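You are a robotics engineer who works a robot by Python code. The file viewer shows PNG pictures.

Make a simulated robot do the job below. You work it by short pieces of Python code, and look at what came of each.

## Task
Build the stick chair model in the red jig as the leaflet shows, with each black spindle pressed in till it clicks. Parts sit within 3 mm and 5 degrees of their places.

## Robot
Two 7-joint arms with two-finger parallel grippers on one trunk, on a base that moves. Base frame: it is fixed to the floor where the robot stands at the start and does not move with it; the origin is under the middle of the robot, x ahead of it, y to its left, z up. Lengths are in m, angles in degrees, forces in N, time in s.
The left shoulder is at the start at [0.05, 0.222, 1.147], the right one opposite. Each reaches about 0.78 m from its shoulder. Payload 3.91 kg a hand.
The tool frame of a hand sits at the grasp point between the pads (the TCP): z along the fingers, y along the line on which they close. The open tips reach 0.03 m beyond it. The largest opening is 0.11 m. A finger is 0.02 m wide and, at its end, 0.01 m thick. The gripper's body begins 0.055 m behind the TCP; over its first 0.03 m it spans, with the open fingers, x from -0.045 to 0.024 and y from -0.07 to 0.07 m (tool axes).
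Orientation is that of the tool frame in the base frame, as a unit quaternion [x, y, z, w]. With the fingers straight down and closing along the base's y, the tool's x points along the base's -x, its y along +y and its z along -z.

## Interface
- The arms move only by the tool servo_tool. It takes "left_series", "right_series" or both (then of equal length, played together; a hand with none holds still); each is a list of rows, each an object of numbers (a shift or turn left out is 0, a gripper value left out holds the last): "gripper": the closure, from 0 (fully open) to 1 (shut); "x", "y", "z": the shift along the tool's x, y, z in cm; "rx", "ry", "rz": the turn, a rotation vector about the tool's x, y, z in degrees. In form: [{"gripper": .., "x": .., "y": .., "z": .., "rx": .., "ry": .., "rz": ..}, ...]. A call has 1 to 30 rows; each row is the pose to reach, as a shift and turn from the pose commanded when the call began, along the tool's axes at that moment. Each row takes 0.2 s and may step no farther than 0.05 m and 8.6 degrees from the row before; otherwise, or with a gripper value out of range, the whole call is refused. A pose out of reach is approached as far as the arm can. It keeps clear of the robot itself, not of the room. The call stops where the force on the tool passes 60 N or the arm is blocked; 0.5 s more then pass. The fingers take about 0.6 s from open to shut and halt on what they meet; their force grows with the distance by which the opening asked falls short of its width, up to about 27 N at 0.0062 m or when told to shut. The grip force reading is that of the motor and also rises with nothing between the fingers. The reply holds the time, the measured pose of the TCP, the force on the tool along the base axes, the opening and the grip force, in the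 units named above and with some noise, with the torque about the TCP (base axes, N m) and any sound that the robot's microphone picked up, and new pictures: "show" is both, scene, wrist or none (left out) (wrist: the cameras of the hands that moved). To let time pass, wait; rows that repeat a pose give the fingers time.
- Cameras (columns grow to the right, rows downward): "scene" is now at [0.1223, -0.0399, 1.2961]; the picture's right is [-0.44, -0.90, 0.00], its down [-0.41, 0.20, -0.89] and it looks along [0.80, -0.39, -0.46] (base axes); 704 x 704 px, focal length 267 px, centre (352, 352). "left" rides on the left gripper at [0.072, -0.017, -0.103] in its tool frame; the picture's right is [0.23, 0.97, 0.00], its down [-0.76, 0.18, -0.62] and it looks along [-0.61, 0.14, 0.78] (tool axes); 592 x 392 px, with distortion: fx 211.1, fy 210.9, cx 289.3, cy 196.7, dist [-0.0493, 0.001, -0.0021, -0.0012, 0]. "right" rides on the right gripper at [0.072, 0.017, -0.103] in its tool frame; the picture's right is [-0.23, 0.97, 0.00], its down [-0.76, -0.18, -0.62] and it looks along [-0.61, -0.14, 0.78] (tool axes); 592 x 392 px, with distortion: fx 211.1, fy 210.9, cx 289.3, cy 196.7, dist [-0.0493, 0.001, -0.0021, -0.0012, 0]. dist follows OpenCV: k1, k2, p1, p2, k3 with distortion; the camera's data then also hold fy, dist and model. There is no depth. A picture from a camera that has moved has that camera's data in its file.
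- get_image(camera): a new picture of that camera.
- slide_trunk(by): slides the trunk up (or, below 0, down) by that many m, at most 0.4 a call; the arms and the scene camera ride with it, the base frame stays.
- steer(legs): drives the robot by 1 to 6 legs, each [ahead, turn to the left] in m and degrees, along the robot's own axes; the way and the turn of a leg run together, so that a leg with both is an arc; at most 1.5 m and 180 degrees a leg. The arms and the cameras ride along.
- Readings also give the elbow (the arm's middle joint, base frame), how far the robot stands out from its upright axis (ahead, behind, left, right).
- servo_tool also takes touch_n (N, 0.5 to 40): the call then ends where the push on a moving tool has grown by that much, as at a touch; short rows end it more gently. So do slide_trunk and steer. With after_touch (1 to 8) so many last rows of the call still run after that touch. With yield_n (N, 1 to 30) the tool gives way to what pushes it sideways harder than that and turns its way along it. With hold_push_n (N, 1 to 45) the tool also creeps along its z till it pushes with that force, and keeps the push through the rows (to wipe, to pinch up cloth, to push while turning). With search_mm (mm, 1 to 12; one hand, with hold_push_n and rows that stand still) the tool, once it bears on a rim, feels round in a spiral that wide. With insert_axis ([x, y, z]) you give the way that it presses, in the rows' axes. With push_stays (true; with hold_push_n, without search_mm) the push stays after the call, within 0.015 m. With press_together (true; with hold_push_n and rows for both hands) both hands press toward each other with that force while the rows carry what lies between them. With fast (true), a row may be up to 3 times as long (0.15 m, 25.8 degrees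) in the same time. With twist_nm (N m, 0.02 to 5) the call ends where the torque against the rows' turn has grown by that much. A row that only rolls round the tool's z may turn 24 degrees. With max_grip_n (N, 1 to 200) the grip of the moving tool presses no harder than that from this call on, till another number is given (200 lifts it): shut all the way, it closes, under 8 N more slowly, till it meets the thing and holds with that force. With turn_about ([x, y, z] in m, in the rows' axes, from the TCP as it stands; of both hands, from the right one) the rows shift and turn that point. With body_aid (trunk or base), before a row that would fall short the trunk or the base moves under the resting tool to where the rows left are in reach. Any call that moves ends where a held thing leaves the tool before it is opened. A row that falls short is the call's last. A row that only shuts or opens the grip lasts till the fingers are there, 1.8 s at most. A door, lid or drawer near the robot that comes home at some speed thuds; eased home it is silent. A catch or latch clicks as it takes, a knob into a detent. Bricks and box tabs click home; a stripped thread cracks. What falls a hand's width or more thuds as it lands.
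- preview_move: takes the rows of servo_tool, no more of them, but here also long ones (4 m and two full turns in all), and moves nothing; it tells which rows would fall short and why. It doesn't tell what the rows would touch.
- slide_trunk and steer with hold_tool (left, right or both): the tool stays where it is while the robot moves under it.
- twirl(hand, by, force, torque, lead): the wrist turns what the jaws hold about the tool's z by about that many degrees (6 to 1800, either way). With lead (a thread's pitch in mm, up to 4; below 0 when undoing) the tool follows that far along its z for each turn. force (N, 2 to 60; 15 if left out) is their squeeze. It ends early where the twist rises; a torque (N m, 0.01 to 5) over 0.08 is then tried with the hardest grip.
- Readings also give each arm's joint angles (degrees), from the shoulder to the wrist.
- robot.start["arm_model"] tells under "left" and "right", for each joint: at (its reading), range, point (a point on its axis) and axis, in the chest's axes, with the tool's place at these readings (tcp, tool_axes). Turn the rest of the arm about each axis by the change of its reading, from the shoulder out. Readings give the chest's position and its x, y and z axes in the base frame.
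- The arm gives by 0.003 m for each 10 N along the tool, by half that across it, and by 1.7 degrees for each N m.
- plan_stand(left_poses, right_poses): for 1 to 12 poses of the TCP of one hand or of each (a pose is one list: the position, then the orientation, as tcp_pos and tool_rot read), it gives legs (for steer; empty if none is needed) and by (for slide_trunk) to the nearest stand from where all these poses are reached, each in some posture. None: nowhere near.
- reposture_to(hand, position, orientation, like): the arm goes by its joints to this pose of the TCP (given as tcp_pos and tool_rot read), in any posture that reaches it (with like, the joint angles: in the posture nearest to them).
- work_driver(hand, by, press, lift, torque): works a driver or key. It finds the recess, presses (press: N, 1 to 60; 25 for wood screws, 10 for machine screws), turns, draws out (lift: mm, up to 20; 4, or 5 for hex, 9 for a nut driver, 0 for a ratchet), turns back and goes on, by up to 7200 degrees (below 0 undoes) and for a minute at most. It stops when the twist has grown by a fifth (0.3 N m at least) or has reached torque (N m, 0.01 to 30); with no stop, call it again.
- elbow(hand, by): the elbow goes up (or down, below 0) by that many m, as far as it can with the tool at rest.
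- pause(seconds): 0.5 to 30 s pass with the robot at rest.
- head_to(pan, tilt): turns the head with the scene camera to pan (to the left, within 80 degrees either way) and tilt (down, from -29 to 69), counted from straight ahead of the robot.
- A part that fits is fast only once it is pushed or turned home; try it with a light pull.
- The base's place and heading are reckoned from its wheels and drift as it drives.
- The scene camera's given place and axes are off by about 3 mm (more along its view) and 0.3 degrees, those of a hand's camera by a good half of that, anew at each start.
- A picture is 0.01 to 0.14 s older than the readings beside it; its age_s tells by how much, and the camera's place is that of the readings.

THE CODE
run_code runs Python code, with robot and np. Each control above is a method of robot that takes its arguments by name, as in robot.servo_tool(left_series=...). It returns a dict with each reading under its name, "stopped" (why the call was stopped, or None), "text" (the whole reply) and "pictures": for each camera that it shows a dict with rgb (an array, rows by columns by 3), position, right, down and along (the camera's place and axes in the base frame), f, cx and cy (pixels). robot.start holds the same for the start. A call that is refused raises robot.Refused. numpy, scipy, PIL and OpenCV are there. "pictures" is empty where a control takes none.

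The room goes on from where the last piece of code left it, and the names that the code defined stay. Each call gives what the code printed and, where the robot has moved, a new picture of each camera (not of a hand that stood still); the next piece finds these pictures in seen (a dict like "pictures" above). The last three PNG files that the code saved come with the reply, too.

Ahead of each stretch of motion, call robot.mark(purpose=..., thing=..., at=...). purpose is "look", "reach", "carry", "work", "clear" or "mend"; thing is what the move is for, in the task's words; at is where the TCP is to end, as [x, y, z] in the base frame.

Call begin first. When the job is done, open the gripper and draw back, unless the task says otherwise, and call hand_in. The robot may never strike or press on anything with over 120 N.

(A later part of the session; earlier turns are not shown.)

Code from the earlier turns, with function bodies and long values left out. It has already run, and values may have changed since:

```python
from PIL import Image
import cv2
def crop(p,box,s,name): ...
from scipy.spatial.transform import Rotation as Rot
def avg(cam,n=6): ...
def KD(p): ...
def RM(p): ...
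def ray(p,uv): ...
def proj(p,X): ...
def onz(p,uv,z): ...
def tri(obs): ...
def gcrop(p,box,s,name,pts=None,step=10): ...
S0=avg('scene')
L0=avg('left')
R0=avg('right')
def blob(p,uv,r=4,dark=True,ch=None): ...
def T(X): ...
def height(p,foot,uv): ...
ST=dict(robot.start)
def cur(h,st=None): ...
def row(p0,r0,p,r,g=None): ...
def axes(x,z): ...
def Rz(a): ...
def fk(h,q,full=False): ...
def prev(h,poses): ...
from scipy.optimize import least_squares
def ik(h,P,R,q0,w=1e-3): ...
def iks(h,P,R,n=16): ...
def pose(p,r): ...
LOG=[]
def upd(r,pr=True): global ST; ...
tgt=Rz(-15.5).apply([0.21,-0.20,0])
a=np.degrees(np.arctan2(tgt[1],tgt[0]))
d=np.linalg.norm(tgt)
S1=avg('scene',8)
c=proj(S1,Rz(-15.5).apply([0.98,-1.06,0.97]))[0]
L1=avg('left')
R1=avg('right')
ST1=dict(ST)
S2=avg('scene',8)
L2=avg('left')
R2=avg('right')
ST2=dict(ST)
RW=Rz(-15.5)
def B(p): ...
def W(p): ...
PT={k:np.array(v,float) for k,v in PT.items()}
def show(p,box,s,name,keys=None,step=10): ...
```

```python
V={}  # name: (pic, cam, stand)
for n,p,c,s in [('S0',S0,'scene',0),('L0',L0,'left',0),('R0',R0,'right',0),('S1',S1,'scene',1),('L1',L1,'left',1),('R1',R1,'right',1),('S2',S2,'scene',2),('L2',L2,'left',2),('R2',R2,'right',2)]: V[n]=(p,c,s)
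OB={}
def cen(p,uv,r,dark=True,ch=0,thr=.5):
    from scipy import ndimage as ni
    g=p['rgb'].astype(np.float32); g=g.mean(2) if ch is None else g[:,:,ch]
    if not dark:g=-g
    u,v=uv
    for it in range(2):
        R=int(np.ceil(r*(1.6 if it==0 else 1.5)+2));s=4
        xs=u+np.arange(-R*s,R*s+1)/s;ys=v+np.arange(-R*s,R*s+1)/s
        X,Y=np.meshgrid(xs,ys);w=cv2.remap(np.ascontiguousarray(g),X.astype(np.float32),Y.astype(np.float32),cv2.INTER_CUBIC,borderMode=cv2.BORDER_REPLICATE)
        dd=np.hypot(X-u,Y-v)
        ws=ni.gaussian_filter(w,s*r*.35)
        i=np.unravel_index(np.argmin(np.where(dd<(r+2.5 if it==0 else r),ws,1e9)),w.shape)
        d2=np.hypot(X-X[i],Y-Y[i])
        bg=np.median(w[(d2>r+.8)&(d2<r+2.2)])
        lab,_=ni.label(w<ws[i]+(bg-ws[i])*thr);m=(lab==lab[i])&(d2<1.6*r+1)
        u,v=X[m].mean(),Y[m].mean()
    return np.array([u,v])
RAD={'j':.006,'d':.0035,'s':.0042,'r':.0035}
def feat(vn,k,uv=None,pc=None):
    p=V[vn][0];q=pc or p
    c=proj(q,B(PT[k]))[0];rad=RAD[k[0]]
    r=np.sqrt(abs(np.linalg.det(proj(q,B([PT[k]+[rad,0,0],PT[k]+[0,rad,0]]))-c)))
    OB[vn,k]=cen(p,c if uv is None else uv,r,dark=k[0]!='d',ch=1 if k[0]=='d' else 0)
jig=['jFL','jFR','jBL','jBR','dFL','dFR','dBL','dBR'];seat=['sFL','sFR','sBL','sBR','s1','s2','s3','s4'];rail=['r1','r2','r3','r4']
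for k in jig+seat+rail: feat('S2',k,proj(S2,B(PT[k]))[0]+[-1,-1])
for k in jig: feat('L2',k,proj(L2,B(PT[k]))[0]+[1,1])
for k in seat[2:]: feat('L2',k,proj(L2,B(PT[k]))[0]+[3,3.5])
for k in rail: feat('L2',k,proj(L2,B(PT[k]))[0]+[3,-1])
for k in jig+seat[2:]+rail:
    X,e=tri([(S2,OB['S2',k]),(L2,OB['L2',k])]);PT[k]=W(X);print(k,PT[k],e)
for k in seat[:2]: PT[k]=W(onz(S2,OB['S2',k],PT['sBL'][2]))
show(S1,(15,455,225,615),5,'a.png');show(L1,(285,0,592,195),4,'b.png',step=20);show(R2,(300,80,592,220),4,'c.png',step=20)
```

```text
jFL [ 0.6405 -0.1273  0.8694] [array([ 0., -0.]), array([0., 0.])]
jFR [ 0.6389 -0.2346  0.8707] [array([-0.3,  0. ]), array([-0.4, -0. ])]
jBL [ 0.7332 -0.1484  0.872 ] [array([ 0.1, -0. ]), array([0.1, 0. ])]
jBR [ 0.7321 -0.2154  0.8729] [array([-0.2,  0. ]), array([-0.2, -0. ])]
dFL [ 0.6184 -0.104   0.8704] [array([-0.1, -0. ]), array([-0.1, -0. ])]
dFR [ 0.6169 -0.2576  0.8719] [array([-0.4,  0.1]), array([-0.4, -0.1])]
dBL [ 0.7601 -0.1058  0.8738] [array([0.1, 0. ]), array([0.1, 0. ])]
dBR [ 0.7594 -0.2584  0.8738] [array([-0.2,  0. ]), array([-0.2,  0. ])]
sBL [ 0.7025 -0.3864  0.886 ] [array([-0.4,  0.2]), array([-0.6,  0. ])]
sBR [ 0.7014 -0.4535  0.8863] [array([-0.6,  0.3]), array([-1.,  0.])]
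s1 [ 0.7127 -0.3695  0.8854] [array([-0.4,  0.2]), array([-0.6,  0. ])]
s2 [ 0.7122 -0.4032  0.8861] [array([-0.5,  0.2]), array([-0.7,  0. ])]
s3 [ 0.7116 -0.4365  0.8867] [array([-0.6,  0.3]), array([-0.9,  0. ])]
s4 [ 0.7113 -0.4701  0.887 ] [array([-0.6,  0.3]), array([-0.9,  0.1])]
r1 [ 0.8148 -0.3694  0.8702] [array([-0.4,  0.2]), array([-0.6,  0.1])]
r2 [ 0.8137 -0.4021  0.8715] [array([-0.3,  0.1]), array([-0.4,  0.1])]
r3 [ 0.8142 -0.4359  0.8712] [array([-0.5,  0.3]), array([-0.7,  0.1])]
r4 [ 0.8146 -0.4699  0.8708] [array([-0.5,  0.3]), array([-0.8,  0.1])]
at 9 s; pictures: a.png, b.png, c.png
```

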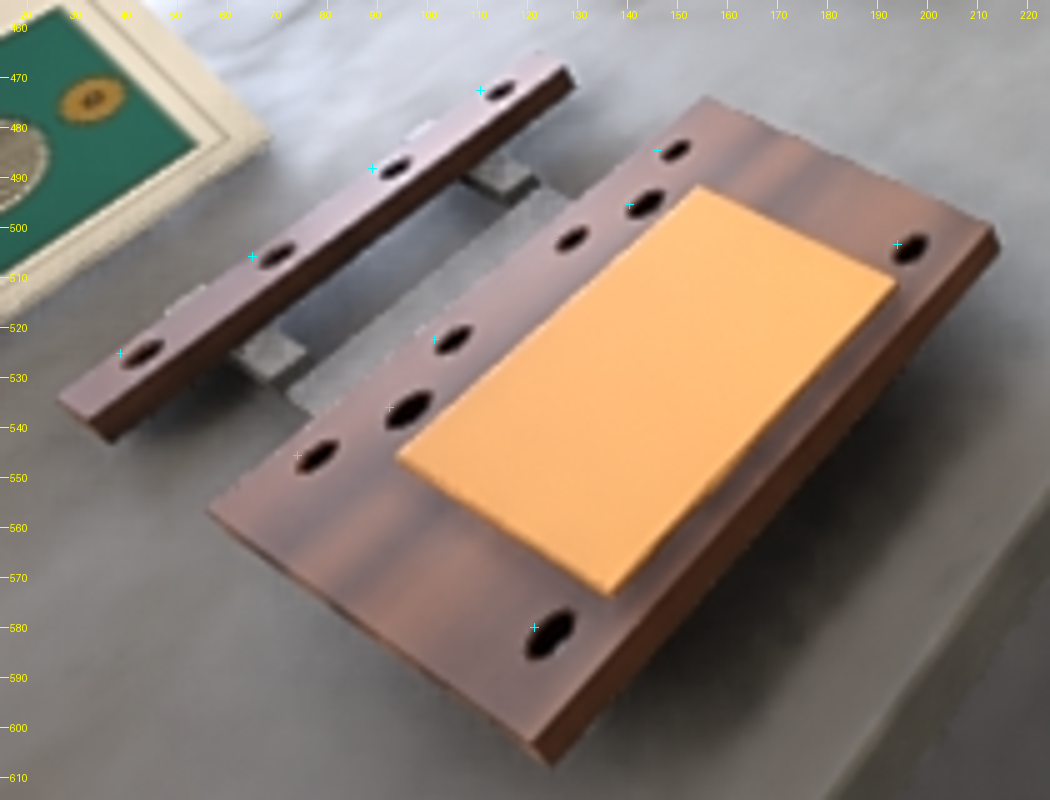

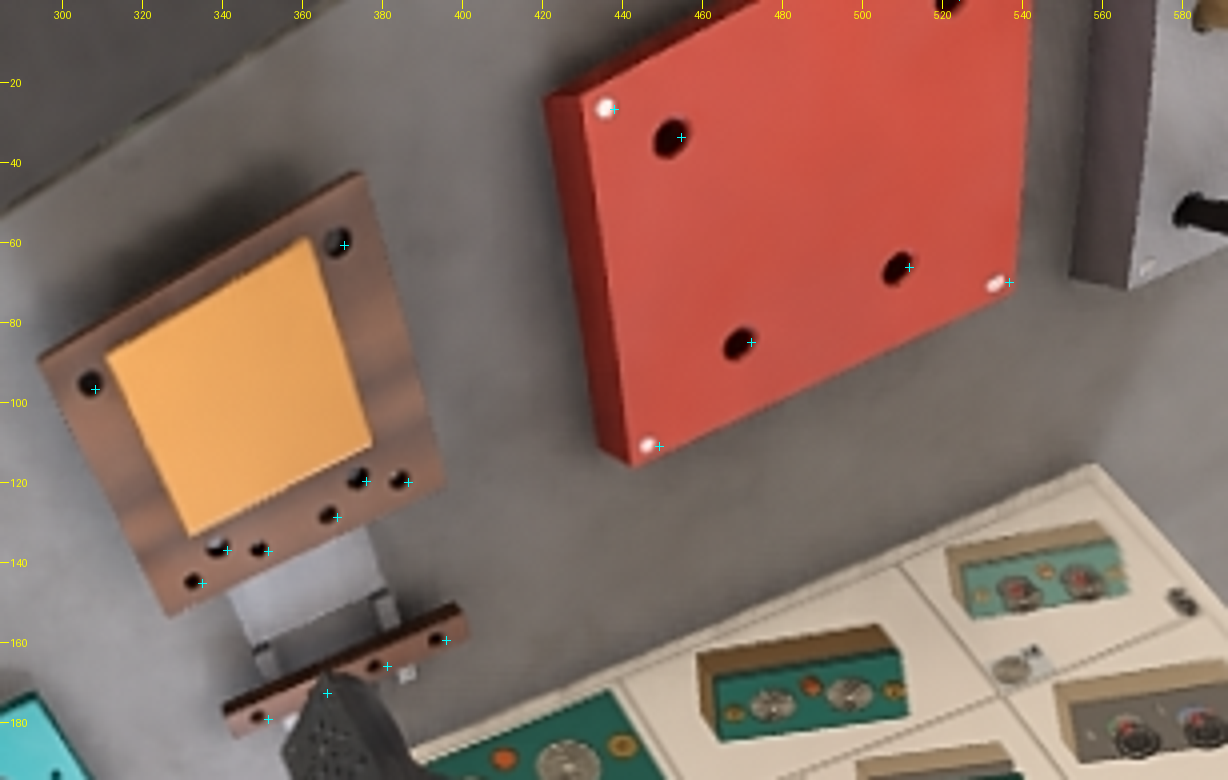

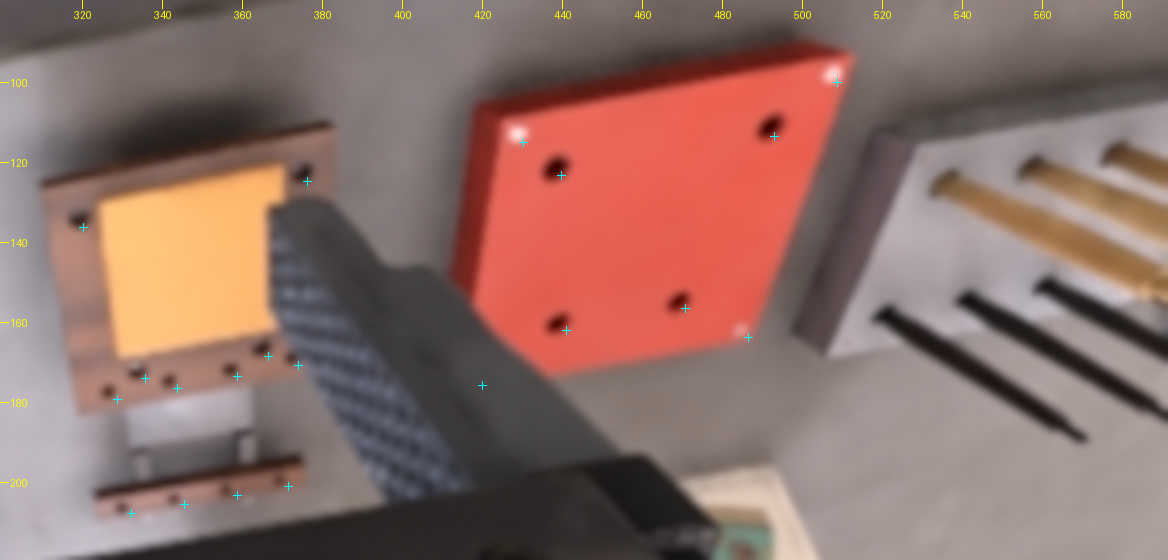

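```python
def fo(vn,keys,off):
    for k in keys: feat(vn,k,proj(V[vn][0],B(PT[k]))[0]+off)
fo('S1',seat+rail,[4,0]);fo('L1',['dFR','dBL','dBR','jFR','jBL','jBR','sFR','s2','s4','r1','r2','r4'],[-2.5,0])
fo('R2',['jFL','jFR','jBL','jBR','dFL','dFR','dBL','sBL','s2','s3','s4'],[-1.5,-2])
fo('S0',jig+['sFL','s1','s2','s3'],[0,0]);fo('L0',jig,[0,0]);fo('R0',['jFL','jFR','dFL','dFR','sFL'],[0,0])
OB.pop(('L2','sBL'));OB.pop(('L2','s1'))
CE={c:np.zeros(6) for c in ['scene','left','right']};SE={0:np.zeros(3),1:np.zeros(3),2:np.zeros(3)};VE={};REF=2
def corr(p,c,s=None,ve=None,ce=None,se=None):
    ce=CE[c] if ce is None else ce
    M=RM(p);U,_,Vt=np.linalg.svd(M);M=U@Vt
    pos=np.array(p['position'])+M.T@ce[:3]*1e-3
    M=Rot.from_rotvec(np.radians(ce[3:])).as_matrix().T@M
    if ve is not None:
        pos=pos+ve[:3]*1e-3;M=M@Rot.from_rotvec(np.radians(ve[3:])).as_matrix().T
    if s is not None:
        se=SE[s] if se is None else se
        Q=Rz(se[2]).as_matrix();c0=np.array([.15,-.25,0]);pos=Q@(pos-c0)+c0+np.r_[se[:2],0]*1e-3;M=M@Q.T
    q=dict(p);q.update(position=pos,right=M[0],down=M[1],along=M[2],cx=p['cx']-PXO[c],cy=p['cy']-PXO[c]);return q
PXO={'scene':.5,'left':.5,'right':.5}
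def CV(n): return corr(V[n][0],V[n][1],V[n][2],VE.get(n))
LEVEL=[jig[:4],jig[4:],seat,rail];SIG={}
def BA(pr=True):
    ks=[k for k in PT if sum(1 for (v,kk) in OB if kk==k)>=2];vs=sorted({v for v,k in OB});ss=[s for s in SE if s!=REF];cs=list(CE)
    x0=np.r_[np.concatenate([PT[k]*1e3 for k in ks]),np.concatenate([CE[c] for c in cs]),np.concatenate([SE[s] for s in ss]),np.concatenate([VE.get(v,np.zeros(6)) for v in vs])]
    def un(x):
        i=3*len(ks);P=dict(zip(ks,x[:i].reshape(-1,3)*1e-3));ce=dict(zip(cs,x[i:i+18].reshape(3,6)));i+=18
        se=dict(zip(ss,x[i:i+3*len(ss)].reshape(-1,3)));se[REF]=np.zeros(3);i+=3*len(ss);return P,ce,se,dict(zip(vs,x[i:].reshape(-1,6)))
    by={v:[k for (vv,k) in OB if vv==v and k in ks] for v in vs}
    def f(x,rep=False):
        P,ce,se,ve=un(x);o=[]
        for v in vs:
            p,c,s=V[v];q=corr(p,c,s,ve[v],ce[c],se[s])
            if by[v]:
                e=proj(q,B([P[k] for k in by[v]]))-np.array([OB[v,k] for k in by[v]])
                if rep: print(v,len(e),'rms',round(float(np.sqrt((e**2).mean())),2),[(k,np.round(a,1)) for k,a in zip(by[v],e) if np.abs(a).max()>.5],np.round(ve[v],2))
                o.append((e/np.array([SIG.get(k,.2) for k in by[v]])[:,None]).ravel())
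            o.append(ve[v]/[.5,.5,.5,.07,.07,.07])
        for c in cs:o.append(ce[c]/(np.array([2.5,2.5,4,.25,.25,.25])*(1 if c=='scene' else .6)))
        for s in ss:o.append(se[s]/[8,8,1])
        for g in LEVEL:
            z=np.array([P[k][2] for k in g if k in P])
            if len(z):o.append((z-z.mean())/1e-4)
        return np.concatenate(o)
    s=least_squares(f,x0,loss='soft_l1',f_scale=2,max_nfev=15,x_scale='jac')
    P,ce,se,ve=un(s.x);PT.update(P);CE.update(ce);SE.update(se);VE.update(ve)
    if pr:
        f(s.x,True);print('cost',s.cost,CE,SE)
        sd=np.sqrt(np.diag(np.linalg.inv(s.jac.T@s.jac)))
        for i,k in enumerate(ks):print(k,PT[k],np.round(sd[3*i:3*i+3],1))
BA()
gcrop(L2,(325,85,495,210),7,'a.png')
```

```text
L0 8 rms 0.12 [] [-0.13 -0.2   0.26 -0.06  0.02  0.02]
L1 12 rms 0.1 [] [ 0.15  0.13  0.16  0.03 -0.05  0.02]
L2 16 rms 0.1 [] [-0.18 -0.09  0.23 -0.03  0.02 -0.03]
R0 5 rms 0.08 [] [ 0.03 -0.16 -0.05 -0.03  0.   -0.01]
R2 11 rms 0.1 [] [ 0.28  0.31  0.11  0.05 -0.03  0.02]
S0 12 rms 0.93 [('s2', array([ 3.7, -2.5]))] [ 0.18  0.12 -0.02 -0.02 -0.01  0.06]
S1 12 rms 0.06 [] [ 0.29 -0.04  0.1  -0.02 -0.13  0.02]
S2 20 rms 0.08 [] [ 0.01 -0.07 -0.04  0.01  0.01 -0.05]
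cost 83.27507615102346 {'scene': array([-0.7512, -0.2293,  0.5009,  0.0263, -0.0688,  0.1282]), 'left': array([-0.1202,  0.1825, -1.719 ,  0.0405, -0.0203, -0.0412]), 'right': array([ 1.4366,  1.338 ,  0.8762, -0.072 ,  0.0671,  0.047 ])} {0: array([ 2.8243, -0.8291,  0.1075]), 1: array([0.9377, 0.2101, 0.1449]), 2: array([0., 0., 0.])}
jFL [ 0.6394 -0.1271  0.8711] [1.8 1.5 2.9]
jFR [ 0.6383 -0.2346  0.8712] [1.8 1.2 2.9]
jBL [ 0.7334 -0.1482  0.8712] [2.2 1.4 2.9]
jBR [ 0.7327 -0.2155  0.8712] [2.2 1.3 2.9]
dFL [ 0.6174 -0.1041  0.8723] [1.7 1.5 2.9]
dFR [ 0.6162 -0.2574  0.8723] [1.7 1.1 2.9]
dBL [ 0.7608 -0.1052  0.8723] [2.4 1.6 2.9]
dBR [ 0.7596 -0.2586  0.8723] [2.3 1.2 2.9]
sFL [ 0.607  -0.3657  0.8862] [1.7 1.2 2.9]
sFR [ 0.6063 -0.4732  0.8862] [1.7 1.6 2.9]
sBL [ 0.7013 -0.3861  0.8862] [2.1 1.3 2.9]
sBR [ 0.7009 -0.4539  0.8862] [2.1 1.6 2.9]
s1 [ 0.7113 -0.3695  0.8862] [2.1 1.3 2.9]
s2 [ 0.7115 -0.4032  0.8862] [2.1 1.4 2.9]
s3 [ 0.7113 -0.4371  0.8862] [2.1 1.5 2.9]
s4 [ 0.7111 -0.471   0.8862] [2.1 1.6 2.9]
r1 [ 0.8151 -0.3701  0.8693] [2.7 1.4 3. ]
r2 [ 0.815  -0.4037  0.8693] [2.7 1.5 3. ]
r3 [ 0.8151 -0.4373  0.8693] [2.7 1.6 3. ]
r4 [ 0.8151 -0.4713  0.8693] [2.7 1.7 3. ]
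at 9 s; pictures: a.png
```

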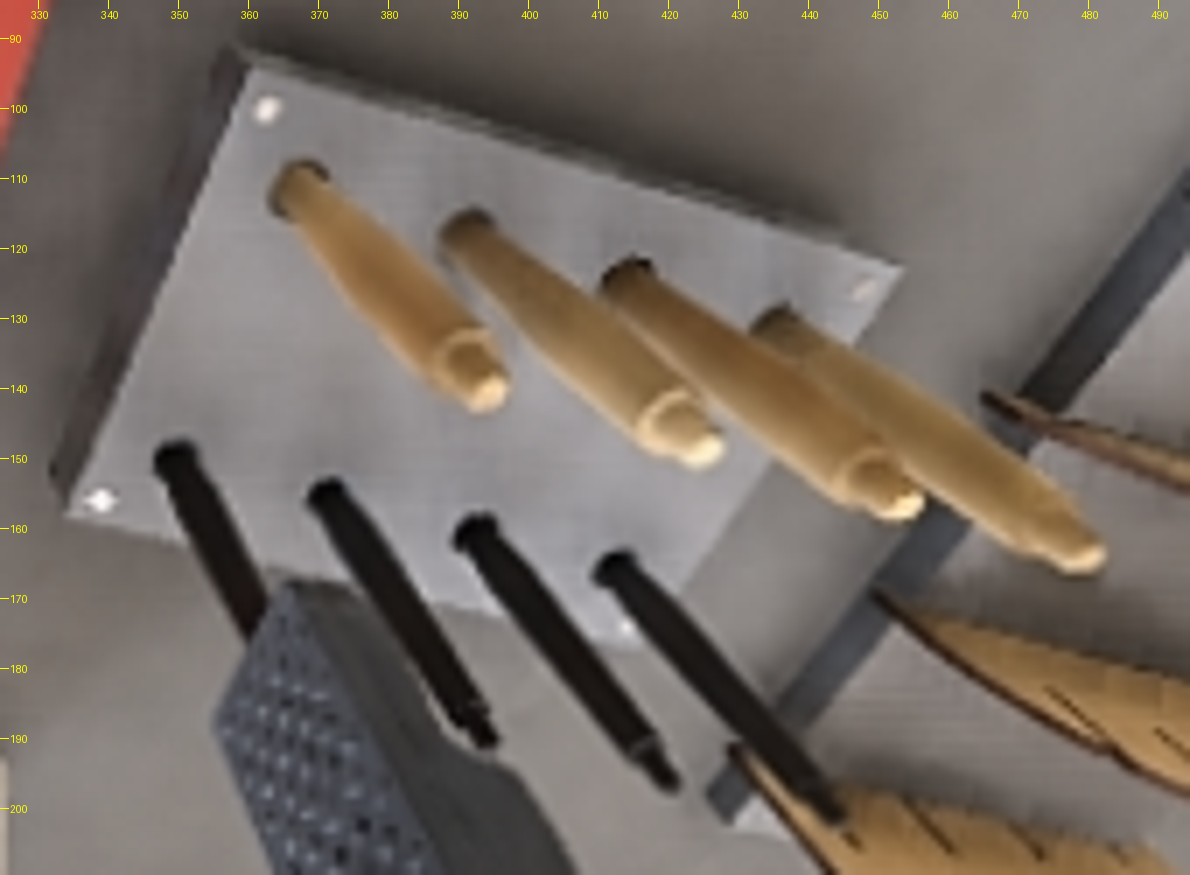

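```python
OB.pop(('S0','s2'))
def add(k,obs,sig=None,auto=False):
    PT[k]=W(tri([(CV(v),uv) for v,uv in obs.items()])[0])
    for v,uv in obs.items():
        if auto: feat(v,k,np.array(uv,float))
        else: OB[v,k]=np.array(uv,float)
    if sig:SIG[k]=sig
add('dkFR',{'S2':(264,430.5),'L2':(362.5,100),'S0':(325,403.3)},auto=True)
add('dkBR',{'S2':(278,389),'L2':(338.7,156),'S0':(322,378.5)},auto=True)
LEVEL[1]=jig[4:]+['dkFR','dkBR']
BA(False)
s2,l2,s0=CV('S2'),CV('L2'),CV('S0')
print(PT['dkFR'],PT['dkBR'],PT['jFL'])
for a,b,c in zip([(154.2,373),(183.3,373),(213,372.8),(242.6,372.8)],[(479.3,164),(453,156.5),(424.3,149),(394,140.7)],[(248,361.8),(270.5,360.2),(293,358.3),(314.4,356.4)]):
    X,e=tri([(s2,a),(l2,b),(s0,c)]);print('legtop',W(X),e)
for a,b in zip([(181.3,423.3),(206.7,423.3),(232.3,423.4),(257.6,423.4)],[(435.5,131.5),(414,124.5),(391,118),(367,111.3)]):
    X,e=tri([(s2,a),(l2,b)]);print('leghole',W(X),e)
X,e=tri([(s2,(244.2,379.2)),(l2,(391.3,136.5))]);print('shoulder',W(X),e)
for a,b in zip([(179.8,348.6),(205.6,348.6),(231,348.7)],[(443.8,201.3),(420,196.2),(394,190.3)]):
    X,e=tri([(s2,a),(l2,b)]);print('sptop',W(X),e)
X,e=tri([(s2,(268.6,394.5)),(l2,(349.4,150))]);print('sphole4',W(X),e)
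def rect(p,c,zs,half=.02,res=.00025):
    # picture resampled on the upright plane through c that faces the camera
    o=W(p['position']);d=np.array(c[:2])-o[:2];d/=np.linalg.norm(d);n=np.array([d[1],-d[0]])
    a=np.arange(-half,half+1e-9,res);z=np.arange(zs[1],zs[0],-res);A,Z=np.meshgrid(a,z)
    X=np.c_[c[0]+A.ravel()*n[0],c[1]+A.ravel()*n[1],Z.ravel()]
    uv=proj(p,B(X)).reshape(*A.shape,2).astype(np.float32)
    return cv2.remap(p['rgb'],uv[...,0],uv[...,1],cv2.INTER_CUBIC),a,z,n
def rects(items,name,zs,half=.02,res=.00025):
    from PIL import ImageDraw
    ims=[]
    for p,c in items:
        im,a,z,n=rect(p,c,zs,half,res);I=Image.fromarray(im);d=ImageDraw.Draw(I)
        for zz in np.arange(np.ceil(zs[0]*100)/100,zs[1],.01):
            y=(zs[1]-zz)/res;d.text((0,y-5),'%.2f'%zz,fill='yellow')
            for aa in [-.01,-.005,0,.005,.01]:
                x=(aa+half)/res;d.line([(x,y-2),(x,y+2)],fill='cyan' if aa==0 else 'red')
        ims.append(np.array(I))
    Image.fromarray(np.hstack(ims)).save(name)
rects([(s2,(.694,-.0165)),(l2,(.694,-.0165)),(s0,(.694,-.0165)),(s2,(.774,-.0172)),(CV('R2'),(.774,-.0172)),(l2,(.7745,.083))],'a.png',(.855,1.01),res=.0002)
```

```text
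[ 0.6732 -0.0324  0.8683] [ 0.7875 -0.0332  0.8683] [ 0.6394 -0.126   0.8671]
legtop [0.6917 0.1348 0.9955] [array([-0.1,  0. ]), array([0.4, 0.4]), array([0.3, 0.3])]
legtop [0.6915 0.0852 0.995 ] [array([0.1, 0.2]), array([0.5, 0.5]), array([0.3, 0.2])]
legtop [0.6914 0.0346 0.9953] [array([0.2, 0.2]), array([0.4, 0.4]), array([0.1, 0. ])]
legtop [ 0.6908 -0.0153  0.9957] [array([-0.1,  0.2]), array([0.2, 0.3]), array([0.2, 0. ])]
leghole [0.6909 0.1349 0.8684] [array([0.1, 0.1]), array([0.1, 0.1])]
leghole [0.6891 0.0834 0.8701] [array([0.3, 0.1]), array([0.3, 0.1])]
leghole [0.6891 0.0336 0.8696] [array([0.3, 0.1]), array([0.3, 0.1])]
leghole [ 0.689  -0.016   0.8695] [array([0.3, 0.1]), array([0.3, 0.1])]
shoulder [ 0.6895 -0.0154  0.9831] [array([-0.1, -0. ]), array([-0.2, -0.1])]
sptop [0.7709 0.1339 0.991 ] [array([0.3, 0.2]), array([0.3, 0.2])]
sptop [0.7703 0.0836 0.9914] [array([0.2, 0.1]), array([0.2, 0.1])]
sptop [0.7698 0.0337 0.991 ] [array([0.4, 0.2]), array([0.5, 0.2])]
sphole4 [ 0.7691 -0.017   0.8695] [array([0.2, 0.1]), array([0.2, 0.1])]
at 9 s; pictures: a.png
```

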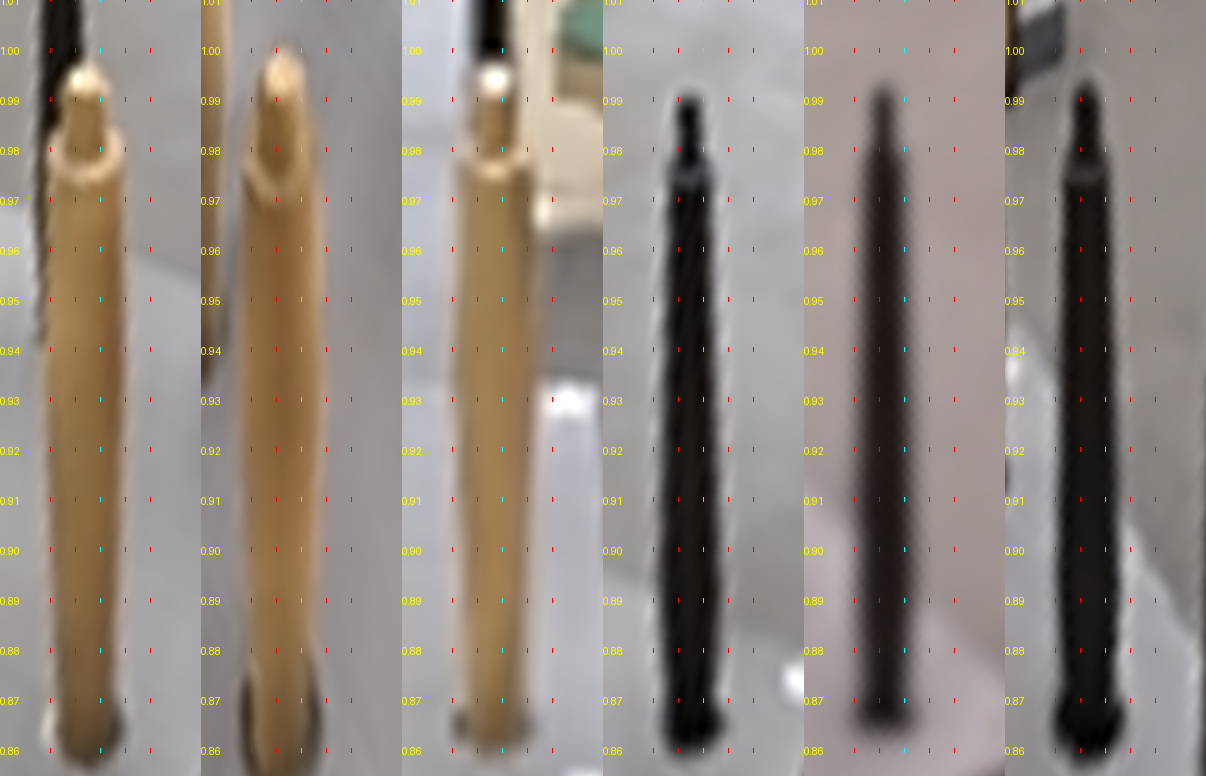

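```python
from scipy.spatial.transform import Slerp
def curW(h):
    p,r=cur(h);return W(p),RW.inv()*r
def G(gap): return float(np.clip(1-gap/.11,0,1))
def dense(pts,rad):
    pts=[np.array(p,float) for p in pts];out=[pts[0]]
    for i in range(1,len(pts)-1):
        a,b,c=pts[i-1:i+2];la,lc=np.linalg.norm(b-a),np.linalg.norm(c-b)
        ra=min(rad,la*(.5 if i>1 else 1));rc=min(rad,lc*(.5 if i<len(pts)-2 else 1))
        p=b+(a-b)/max(la,1e-9)*ra;q=b+(c-b)/max(lc,1e-9)*rc
        for t in np.linspace(0,1,12):out.append((1-t)**2*p+2*t*(1-t)*b+t*t*q)
    out.append(pts[-1]);return np.array(out)
def plan(h,pts,R=None,gap=None,v=.18,rad=.03,n=None,rspan=(0,1),gspan=(0,1),start=None,gap0=None):
    p0,r0=start or curW(h);R=r0 if R is None else R
    D=dense([p0]+list(pts),rad);s=np.r_[0,np.cumsum(np.linalg.norm(np.diff(D,axis=0),axis=1))];L=s[-1]
    sl=Slerp([0,1],Rot.concatenate([r0,R]));g0=ST[h+'_finger_gap'] if gap0 is None else gap0
    N=n or max(2,int(np.ceil(L/v/.2))+1)
    while True:
        t=np.arange(1,N+1)/N;f=.35*t+.65*(.5-.5*np.cos(np.pi*t))
        P=np.array([np.interp(f*L,s,D[:,i]) for i in range(3)]).T
        fr=np.clip((f-rspan[0])/(rspan[1]-rspan[0]),0,1);fg=np.clip((f-gspan[0])/(gspan[1]-gspan[0]),0,1)
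        ang=np.degrees((r0.inv()*R).magnitude())
        if (np.diff(np.r_[0,fr]).max()*ang<8.3 and np.diff(np.r_[0,f]).max()*L<.048) or N>=30:break
        N+=1
    return [row(p0,r0,P[i],sl(fr[i]),None if gap is None else G(g0+(gap-g0)*fg[i])) for i in range(N)]
def rep(h,r=None,R=None):
    p,rr=curW(h);s='t=%.1f %s p=%s F=%s M=%s gap=%.4f gf=%.1f'%(ST['time_s'],h,np.round(p,4),np.round(W(ST[h+'_ft_force']),1),np.round(W(ST[h+'_moment']),2),ST[h+'_finger_gap'],ST[h+'_grip_force'])
    if R is not None:s+=' roterr=%s'%np.round((rr*R.inv()).as_rotvec(degrees=True),2)
    s+=' q=%s chest z=%.4f'%(np.round(ST[h+'_joint angles']),ST['chest position'][2])
    if r is not None:
        ex={k:v for k,v in r.items() if k not in robot.start and k!='taken'}
        s+=' stopped=%s %s'%(r['stopped'],ex or '')
        ex=[l for l in r['text'].split('\n') if l.split(':')[0] not in r]
        if ex:s+=' '+str(ex)
    print(s)
def go(h,pts,R=None,gap=None,kw={},**k):
    rows=plan(h,pts,R,gap,**k)
    pv=robot.preview_move(**{h+'_series':rows})['text']
    if 'every row is in reach' not in pv: raise RuntimeError(pv)
    r=upd(robot.servo_tool(**{h+'_series':rows},**kw),False);rep(h,r,R);return r
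def mark(p,t,at): robot.mark(purpose=p,thing=t,at=[float(x) for x in B(at)])
RD=axes([0,-1,0],[0,0,-1])
mark('reach','first leg',[.690,-.0158,.957])
r=go('left',[[.688,-.04,1.11],[.690,-.0158,1.04]],RD,gap=.045,rad=.06)
L3=avg('left');S3=avg('scene');V['L3']=(L3,'left',2);V['S3']=(S3,'scene',2)
show(CV('L3'),(100,0,500,270),3,'a.png',keys=['dkFR','dkBR'],step=20)
```

```text
t=12.1 left p=[ 0.6877 -0.0142  1.0393] F=[-0.1 -0.2 -0.3] M=[-0.01 -0.    0.03] gap=0.0454 gf=0.0 roterr=[-0.   -0.    0.13] q=[ 111.   40. -104.   93.  -74.   89.  -39.] chest z=1.1457 stopped=None {"left joints allow a turn about the tool's z of": [130.0, -220.0]}
at 12 s; pictures: scene, left, a.png
```

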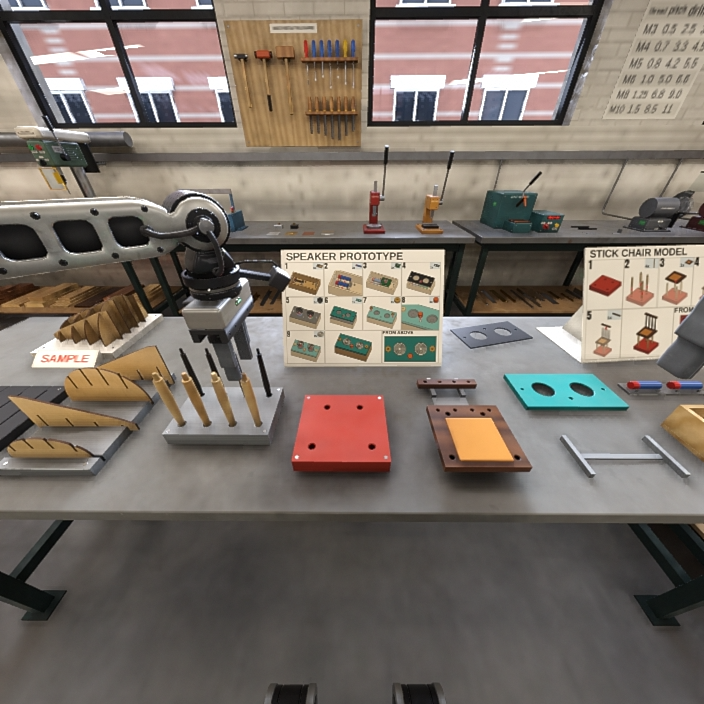

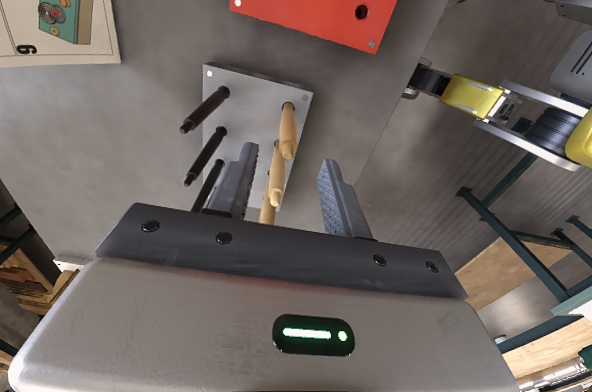

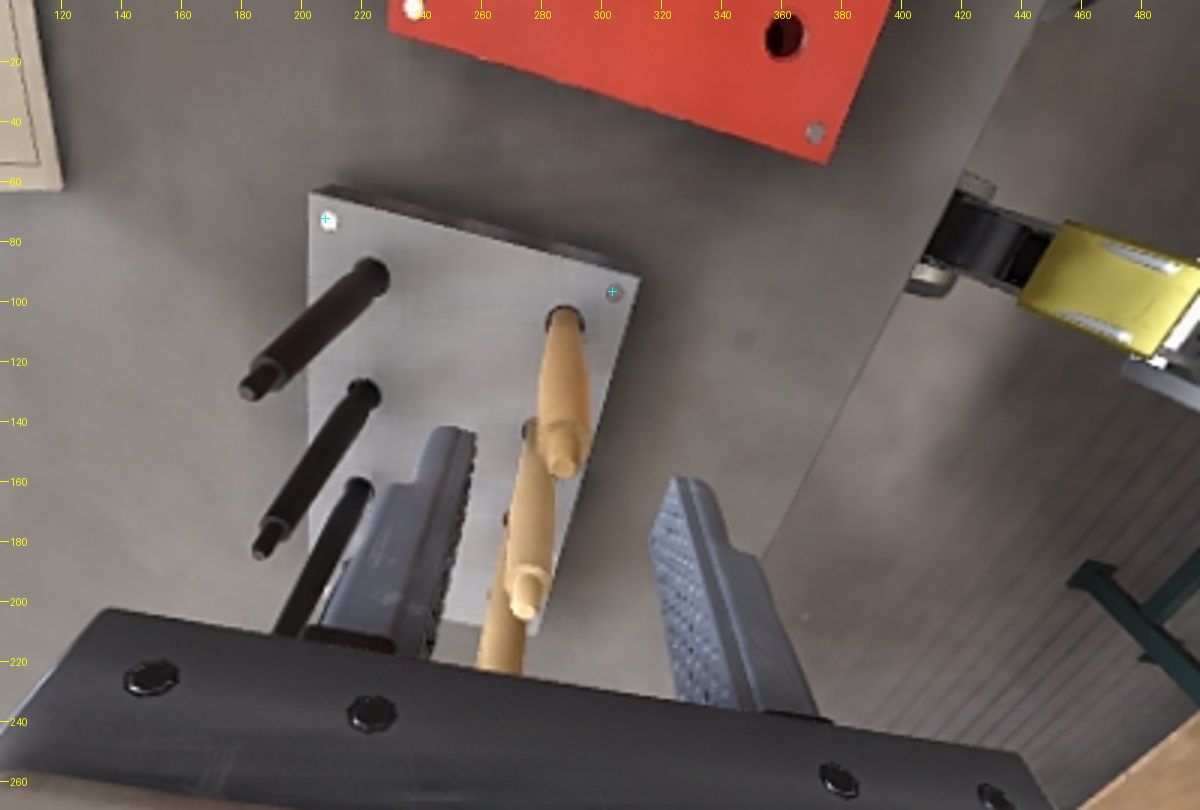

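```python
print(S2['position'],S3['position'],S2['along'],S3['along'],S2['right'],S3['right'])
for L,st in [(L0,robot.start),(L1,ST1),(L2,LOG[1]),(L2,ST2),(L3,ST)]:
    p,r=cur('left',st);print(r.inv().apply(L['position']-p),r.inv().apply(L['along']),r.inv().apply(L['right']),st['chest position'],st['robot x, y, heading'])
for L,st in [(R0,robot.start),(R1,ST1),(R2,LOG[1]),(R2,ST2),(avg('right',1),ST)]:
    p,r=cur('right',st);print(r.inv().apply(L['position']-p),r.inv().apply(L['along']),r.inv().apply(L['right']),L['position'])
def fa(vn,keys):
    q=CV(vn)
    for k in keys: feat(vn,k,pc=q)
fa('S3',jig+seat+['dkBR']);fa('L3',['dkBR','dFL','dBL'])
OB['L3','dkFR']=cen(L3,(304.3,97),3,True,1);OB['L3','jFL']=np.array([361.4,12.2])
print(np.mean([OB['S3',k]-OB['S2',k] for k in jig+seat],0))
BA()
gcrop(L3,(170,60,330,215),7,'a.png')
```

```text
[ 0.2769 -0.2853  1.2842] [ 0.2769 -0.2852  1.284 ] [ 0.79   -0.2185 -0.5729] [ 0.79   -0.2185 -0.5729] [-0.2666 -0.9638  0.    ] [-0.2665 -0.9638  0.0001]
[ 0.0731 -0.0174 -0.1039] [-0.6066  0.1406  0.7824] [0.2306 0.973  0.0039] [-0.0007, 0.0004, 1.1467] [0.0023, 0.0007, -0.2]
[ 0.0719 -0.017  -0.1041] [-0.6075  0.138   0.7822] [0.2248 0.9744 0.0027] [0.1533, -0.2506, 1.1459] [0.1493, -0.2509, -58.7]
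[ 0.0731 -0.0172 -0.1033] [-0.6074  0.1405  0.7818] [0.227  0.9739 0.0013] [0.1537, -0.251, 1.1459] [0.1496, -0.2542, -15.8]
[ 0.0731 -0.0173 -0.1033] [-0.6074  0.1405  0.7818] [0.227  0.9739 0.0013] [0.1536, -0.2511, 1.1459] [0.1496, -0.2542, -15.7]
[ 0.0747 -0.0181 -0.1032] [-0.6056  0.1435  0.7827] [ 0.2284  0.9736 -0.0018] [0.1537, -0.251, 1.1457] [0.1496, -0.2542, -15.7]
[ 0.0725  0.0165 -0.1041] [-0.6055 -0.1414  0.7832] [-0.2258  0.9742  0.0013] [ 0.219  -0.2957  1.2815]
[ 0.0732  0.0167 -0.103 ] [-0.6077 -0.1429  0.7812] [-0.228   0.9736  0.0006] [ 0.0127 -0.5904  1.2818]
[ 0.0727  0.0166 -0.1033] [-0.6074 -0.1379  0.7823] [-0.2243  0.9744 -0.0023] [ 0.285  -0.5949  1.2812]
[ 0.0729  0.0166 -0.1034] [-0.6074 -0.1379  0.7823] [-0.2243  0.9744 -0.0023] [ 0.285  -0.5949  1.2812]
[ 0.0729  0.0167 -0.1033] [-0.6072 -0.1392  0.7823] [-0.2262  0.974  -0.0023] [ 0.2851 -0.5948  1.2812]
[ 0.1127 -0.0362]
L0 8 rms 0.13 [] [-0.1   0.06  0.15 -0.02  0.   -0.02]
L1 12 rms 0.06 [] [ 0.07 -0.02  0.06 -0.   -0.   -0.01]
L2 18 rms 0.11 [] [-0.03 -0.08 -0.25 -0.    0.01 -0.01]
L3 5 rms 0.43 [('dBL', array([-0. ,  1.2]))] [ 0.03 -0.04  0.05 -0.01  0.02  0.06]
R0 5 rms 0.07 [] [ 0.02 -0.05 -0.09 -0.    0.01 -0.01]
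R2 11 rms 0.09 [] [ 0.07  0.04  0.11  0.02 -0.    0.01]
S0 13 rms 0.12 [] [ 0.1  -0.    0.09 -0.02 -0.02  0.03]
S1 12 rms 0.04 [] [-0.07  0.02 -0.02 -0.02  0.    0.01]
S2 22 rms 0.07 [] [-0.07  0.03  0.02  0.02  0.03 -0.02]
S3 17 rms 0.08 [] [-0.    0.06 -0.11  0.02  0.01 -0.02]
cost 38.81811884751052 {'scene': array([-0.9595,  1.0126, -0.221 , -0.0699, -0.0341,  0.2062]), 'left': array([-0.0002, -0.6264, -1.4824,  0.0961,  0.0261, -0.0353]), 'right': array([0.132 , 0.6043, 0.7421, 0.0631, 0.0525, 0.0741])} {0: array([2.2481, 0.3791, 0.1773]), 1: array([-0.0551, -0.9372,  0.1052]), 2: array([0., 0., 0.])}
jFL [ 0.6387 -0.1261  0.8676] [0.6 0.6 1.8]
jFR [ 0.6377 -0.2344  0.8676] [0.7 0.7 1.8]
jBL [ 0.7334 -0.1475  0.8677] [0.8 0.6 1.8]
jBR [ 0.7327 -0.2152  0.8676] [0.8 0.7 1.8]
dFL [ 0.6168 -0.1032  0.8688] [0.6 0.6 1.8]
dFR [ 0.6155 -0.2573  0.8688] [0.7 0.7 1.8]
dBL [ 0.7609 -0.1047  0.8688] [0.8 0.7 1.8]
dBR [ 0.7596 -0.2585  0.8688] [0.9 0.8 1.8]
sFL [ 0.6067 -0.3664  0.8821] [0.8 0.9 1.8]
sFR [ 0.6056 -0.4745  0.8821] [0.9 1.2 1.8]
sBL [ 0.7013 -0.387   0.8821] [0.9 1.  1.8]
sBR [ 0.7008 -0.4552  0.8821] [1.  1.1 1.8]
s1 [ 0.7114 -0.3703  0.8821] [0.9 1.  1.8]
s2 [ 0.7115 -0.4043  0.8821] [0.9 1.  1.8]
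s3 [ 0.7113 -0.4383  0.8821] [0.9 1.1 1.8]
s4 [ 0.7111 -0.4724  0.8821] [1.  1.2 1.8]
r1 [ 0.8166 -0.3712  0.864 ] [1.1 1.  1.9]
r2 [ 0.8164 -0.405   0.864 ] [1.2 1.1 1.9]
r3 [ 0.8165 -0.439   0.864 ] [1.2 1.2 1.9]
r4 [ 0.8164 -0.4732  0.864 ] [1.2 1.3 1.9]
dkFR [ 0.6723 -0.0327  0.8688] [0.7 0.7 1.8]
dkBR [ 0.7865 -0.0334  0.8688] [0.9 0.7 1.8]
at 12 s; pictures: a.png
```

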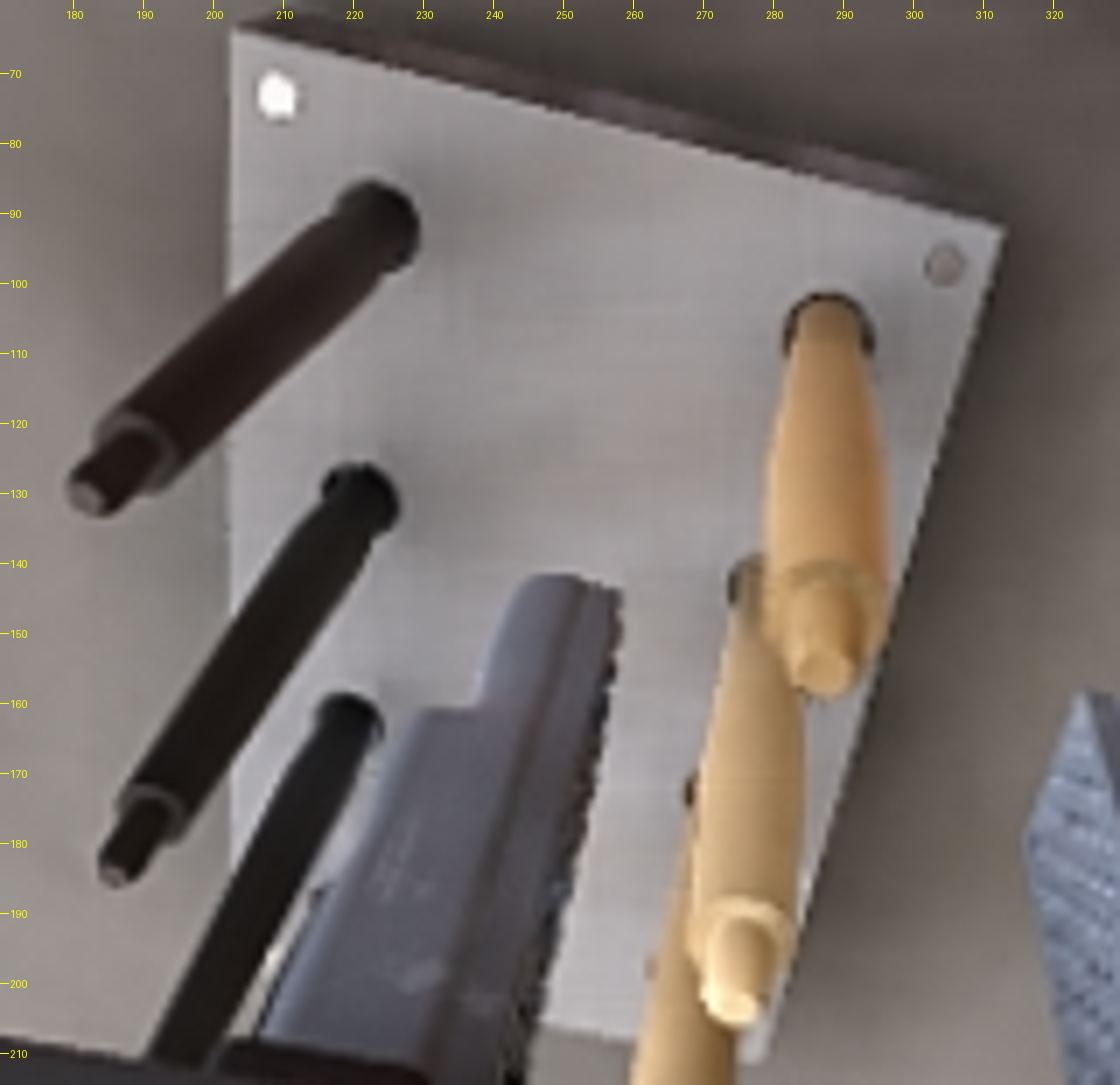

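```python
OB.pop(('L3','dBL'))
def mount(h):
    sg=1 if h=='left' else -1;a=np.radians(13.1);t=np.radians(38.55)
    al=np.array([-np.sin(t)*np.cos(a),sg*np.sin(t)*np.sin(a),np.cos(t)]);ri=np.array([sg*np.sin(a),np.cos(a),0])
    return np.array([.0724,-sg*.0169,-.1033]),np.array([ri,np.cross(al,ri),al])
def tcp_from(p,h):
    o,M=mount(h);R=Rot.from_matrix(RM(p).T@M);return W(p['position']-R.apply(o)),RW.inv()*R
def curW(h): return tcp_from(robot.get_image(camera=h)['pictures'][h],h)
rep('left',R=RD)
add('t4',{'S2':(242.6,372.8),'L2':(394,140.7),'S0':(314.4,356.4),'L3':(287.4,155.6)},.35)
add('t3',{'S2':(213,372.8),'L2':(424.3,149),'S0':(293,358.3),'L3':(274,203.3)},.35)
add('t2',{'S2':(183.3,373),'L2':(453,156.5),'S0':(270.5,360.2)},.35)
add('t1',{'S2':(154.2,373),'L2':(479.3,164),'S0':(248,361.8)},.35)
add('p4',{'S2':(256.8,348.7),'L3':(181.7,130.6)},.35)
add('p3',{'S2':(231,348.7),'L2':(394,190.3),'L3':(185.7,184.7)},.35)
add('h4',{'S2':(257.6,423.4),'L2':(367,111.3),'L3':(287.6,107.3)},.4)
add('g4',{'S2':(268.6,394.5),'L2':(349.4,150),'L3':(223,91.7)},.4)
BA(False)
for k in ['t1','t2','t3','t4','h4','p3','p4','g4']+jig[:4]: print(k,PT[k],[np.round(proj(CV(v),B(PT[k]))[0]-OB[v,k],1) for v,kk in OB if kk==k])
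print(CE)
print('shoulder',W(tri([(CV('S2'),(244.2,379.2)),(CV('L2'),(391.3,136.5)),(CV('L3'),(287.6,148.5))])[0]))
print('sp shoulder',W(tri([(CV('S2'),(258.2,354.2)),(CV('L3'),(188.7,124))])[0]))
```

```text
t=12.1 left p=[ 0.6887 -0.0167  1.0391] F=[-0.1 -0.2 -0.3] M=[-0.01 -0.    0.03] gap=0.0454 gf=0.0 roterr=[-0.08  0.09  0.23] q=[ 111.   40. -104.   93.  -74.   89.  -39.] chest z=1.1457
t1 [0.6906 0.1339 0.9964] [array([-0.2, -0.1]), array([-0. ,  0.1]), array([0.3, 0.2])]
t2 [0.6905 0.0845 0.9958] [array([0.1, 0.2]), array([0.2, 0.2]), array([0.2, 0.1])]
t3 [0.6904 0.0341 0.9963] [array([0.1, 0.1]), array([0.3, 0.1]), array([ 0. , -0.1]), array([-0. , -0.1])]
t4 [ 0.6895 -0.016   0.9968] [array([-0. ,  0.1]), array([ 0.1, -0.1]), array([ 0.3, -0.1]), array([-0.1,  0. ])]
h4 [ 0.6892 -0.016   0.8688] [array([0.5, 0.2]), array([-0.3,  0.3]), array([0.2, 0.5])]
p3 [0.7705 0.0351 0.991 ] [array([-0.1, -0. ]), array([0.5, 0.7]), array([ 0.2, -0.4])]
p4 [ 0.7707 -0.0152  0.9905] [array([0.1, 0. ]), array([-0.,  0.])]
g4 [ 0.7693 -0.0168  0.8691] [array([0.2, 0.1]), array([-0.1,  0.2]), array([0.1, 0.1])]
jFL [ 0.6385 -0.126   0.8683] [array([-0.1, -0. ]), array([ 0.2, -0.2]), array([0.2, 0.1]), array([ 0.1, -0. ]), array([-0.1, -0.1]), array([0. , 0.1]), array([-0.1,  0. ]), array([-0.1, -0.2])]
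jFR [ 0.6376 -0.2341  0.8683] [array([-0. , -0.1]), array([-0.2,  0.1]), array([ 0.1, -0.1]), array([-0.1, -0.1]), array([-0.,  0.]), array([-0.1, -0.1]), array([0., 0.]), array([-0.1, -0.1])]
jBL [ 0.7332 -0.1472  0.8683] [array([ 0., -0.]), array([0., 0.]), array([ 0., -0.]), array([-0.1, -0. ]), array([0. , 0.2]), array([0.3, 0.1]), array([0.2, 0. ])]
jBR [ 0.7325 -0.2149  0.8683] [array([-0.1,  0. ]), array([-0.1,  0.1]), array([-0.1, -0. ]), array([0.1, 0.1]), array([-0. , -0.1]), array([ 0.1, -0.2]), array([-0.,  0.])]
{'scene': array([-1.3077,  1.1798, -0.0509, -0.0356, -0.0292,  0.2013]), 'left': array([-0.0382, -0.6061, -1.9399,  0.0615,  0.0453,  0.0077]), 'right': array([0.4359, 0.4467, 0.7857, 0.0385, 0.0863, 0.0756])}
shoulder [ 0.6891 -0.0153  0.9834]
sp shoulder [ 0.7702 -0.0155  0.9777]
at 12 s; pictures: none, as the robot has not moved
```

```python
ZG=.962
def grip(h,g,n=1,**kw):
    r=upd(robot.servo_tool(**{h+'_series':[{'gripper':float(g)}]*n},**kw),False);rep(h,r);return r
r=go('left',[[.6893,-.0158,1.02],[.6893,-.0158,ZG]],RD,gap=.032,v=.1,rad=.01)
r=grip('left',1,3)
L4=avg('left',4);V['L4']=(L4,'left',2)
gcrop(L4,(200,70,380,260),5,'a.png',pts=proj(CV('L4'),B([PT['h4'],PT['t4']])))
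```

```text
t=13.4 left p=[ 0.6916 -0.0151  0.9621] F=[-0.8  0.1 -1.1] M=[ 0.01  0.03 -0.03] gap=0.0335 gf=0.1 roterr=[-0.07  0.19 -0.29] q=[ 104.   40. -108.   94.  -80.   80.  -39.] chest z=1.1460 stopped=None {"left joints allow a turn about the tool's z of": [130.0, -210.0]}
t=14.3 left p=[ 0.6918 -0.0162  0.9627] F=[-1.2 -0.8  0.4] M=[-0.02  0.15 -0.02] gap=0.0153 gf=27.3 q=[ 104.   40. -108.   94.  -80.   80.  -39.] chest z=1.1460 stopped=None {'left_mean force': [-0.75, 0.16, 0.18], 'right_mean force': [-0.01, 0.28, 0.05], "left joints allow a turn about the tool's z of": [130.0, -210.0]}
at 14 s; pictures: scene, left, a.png
```

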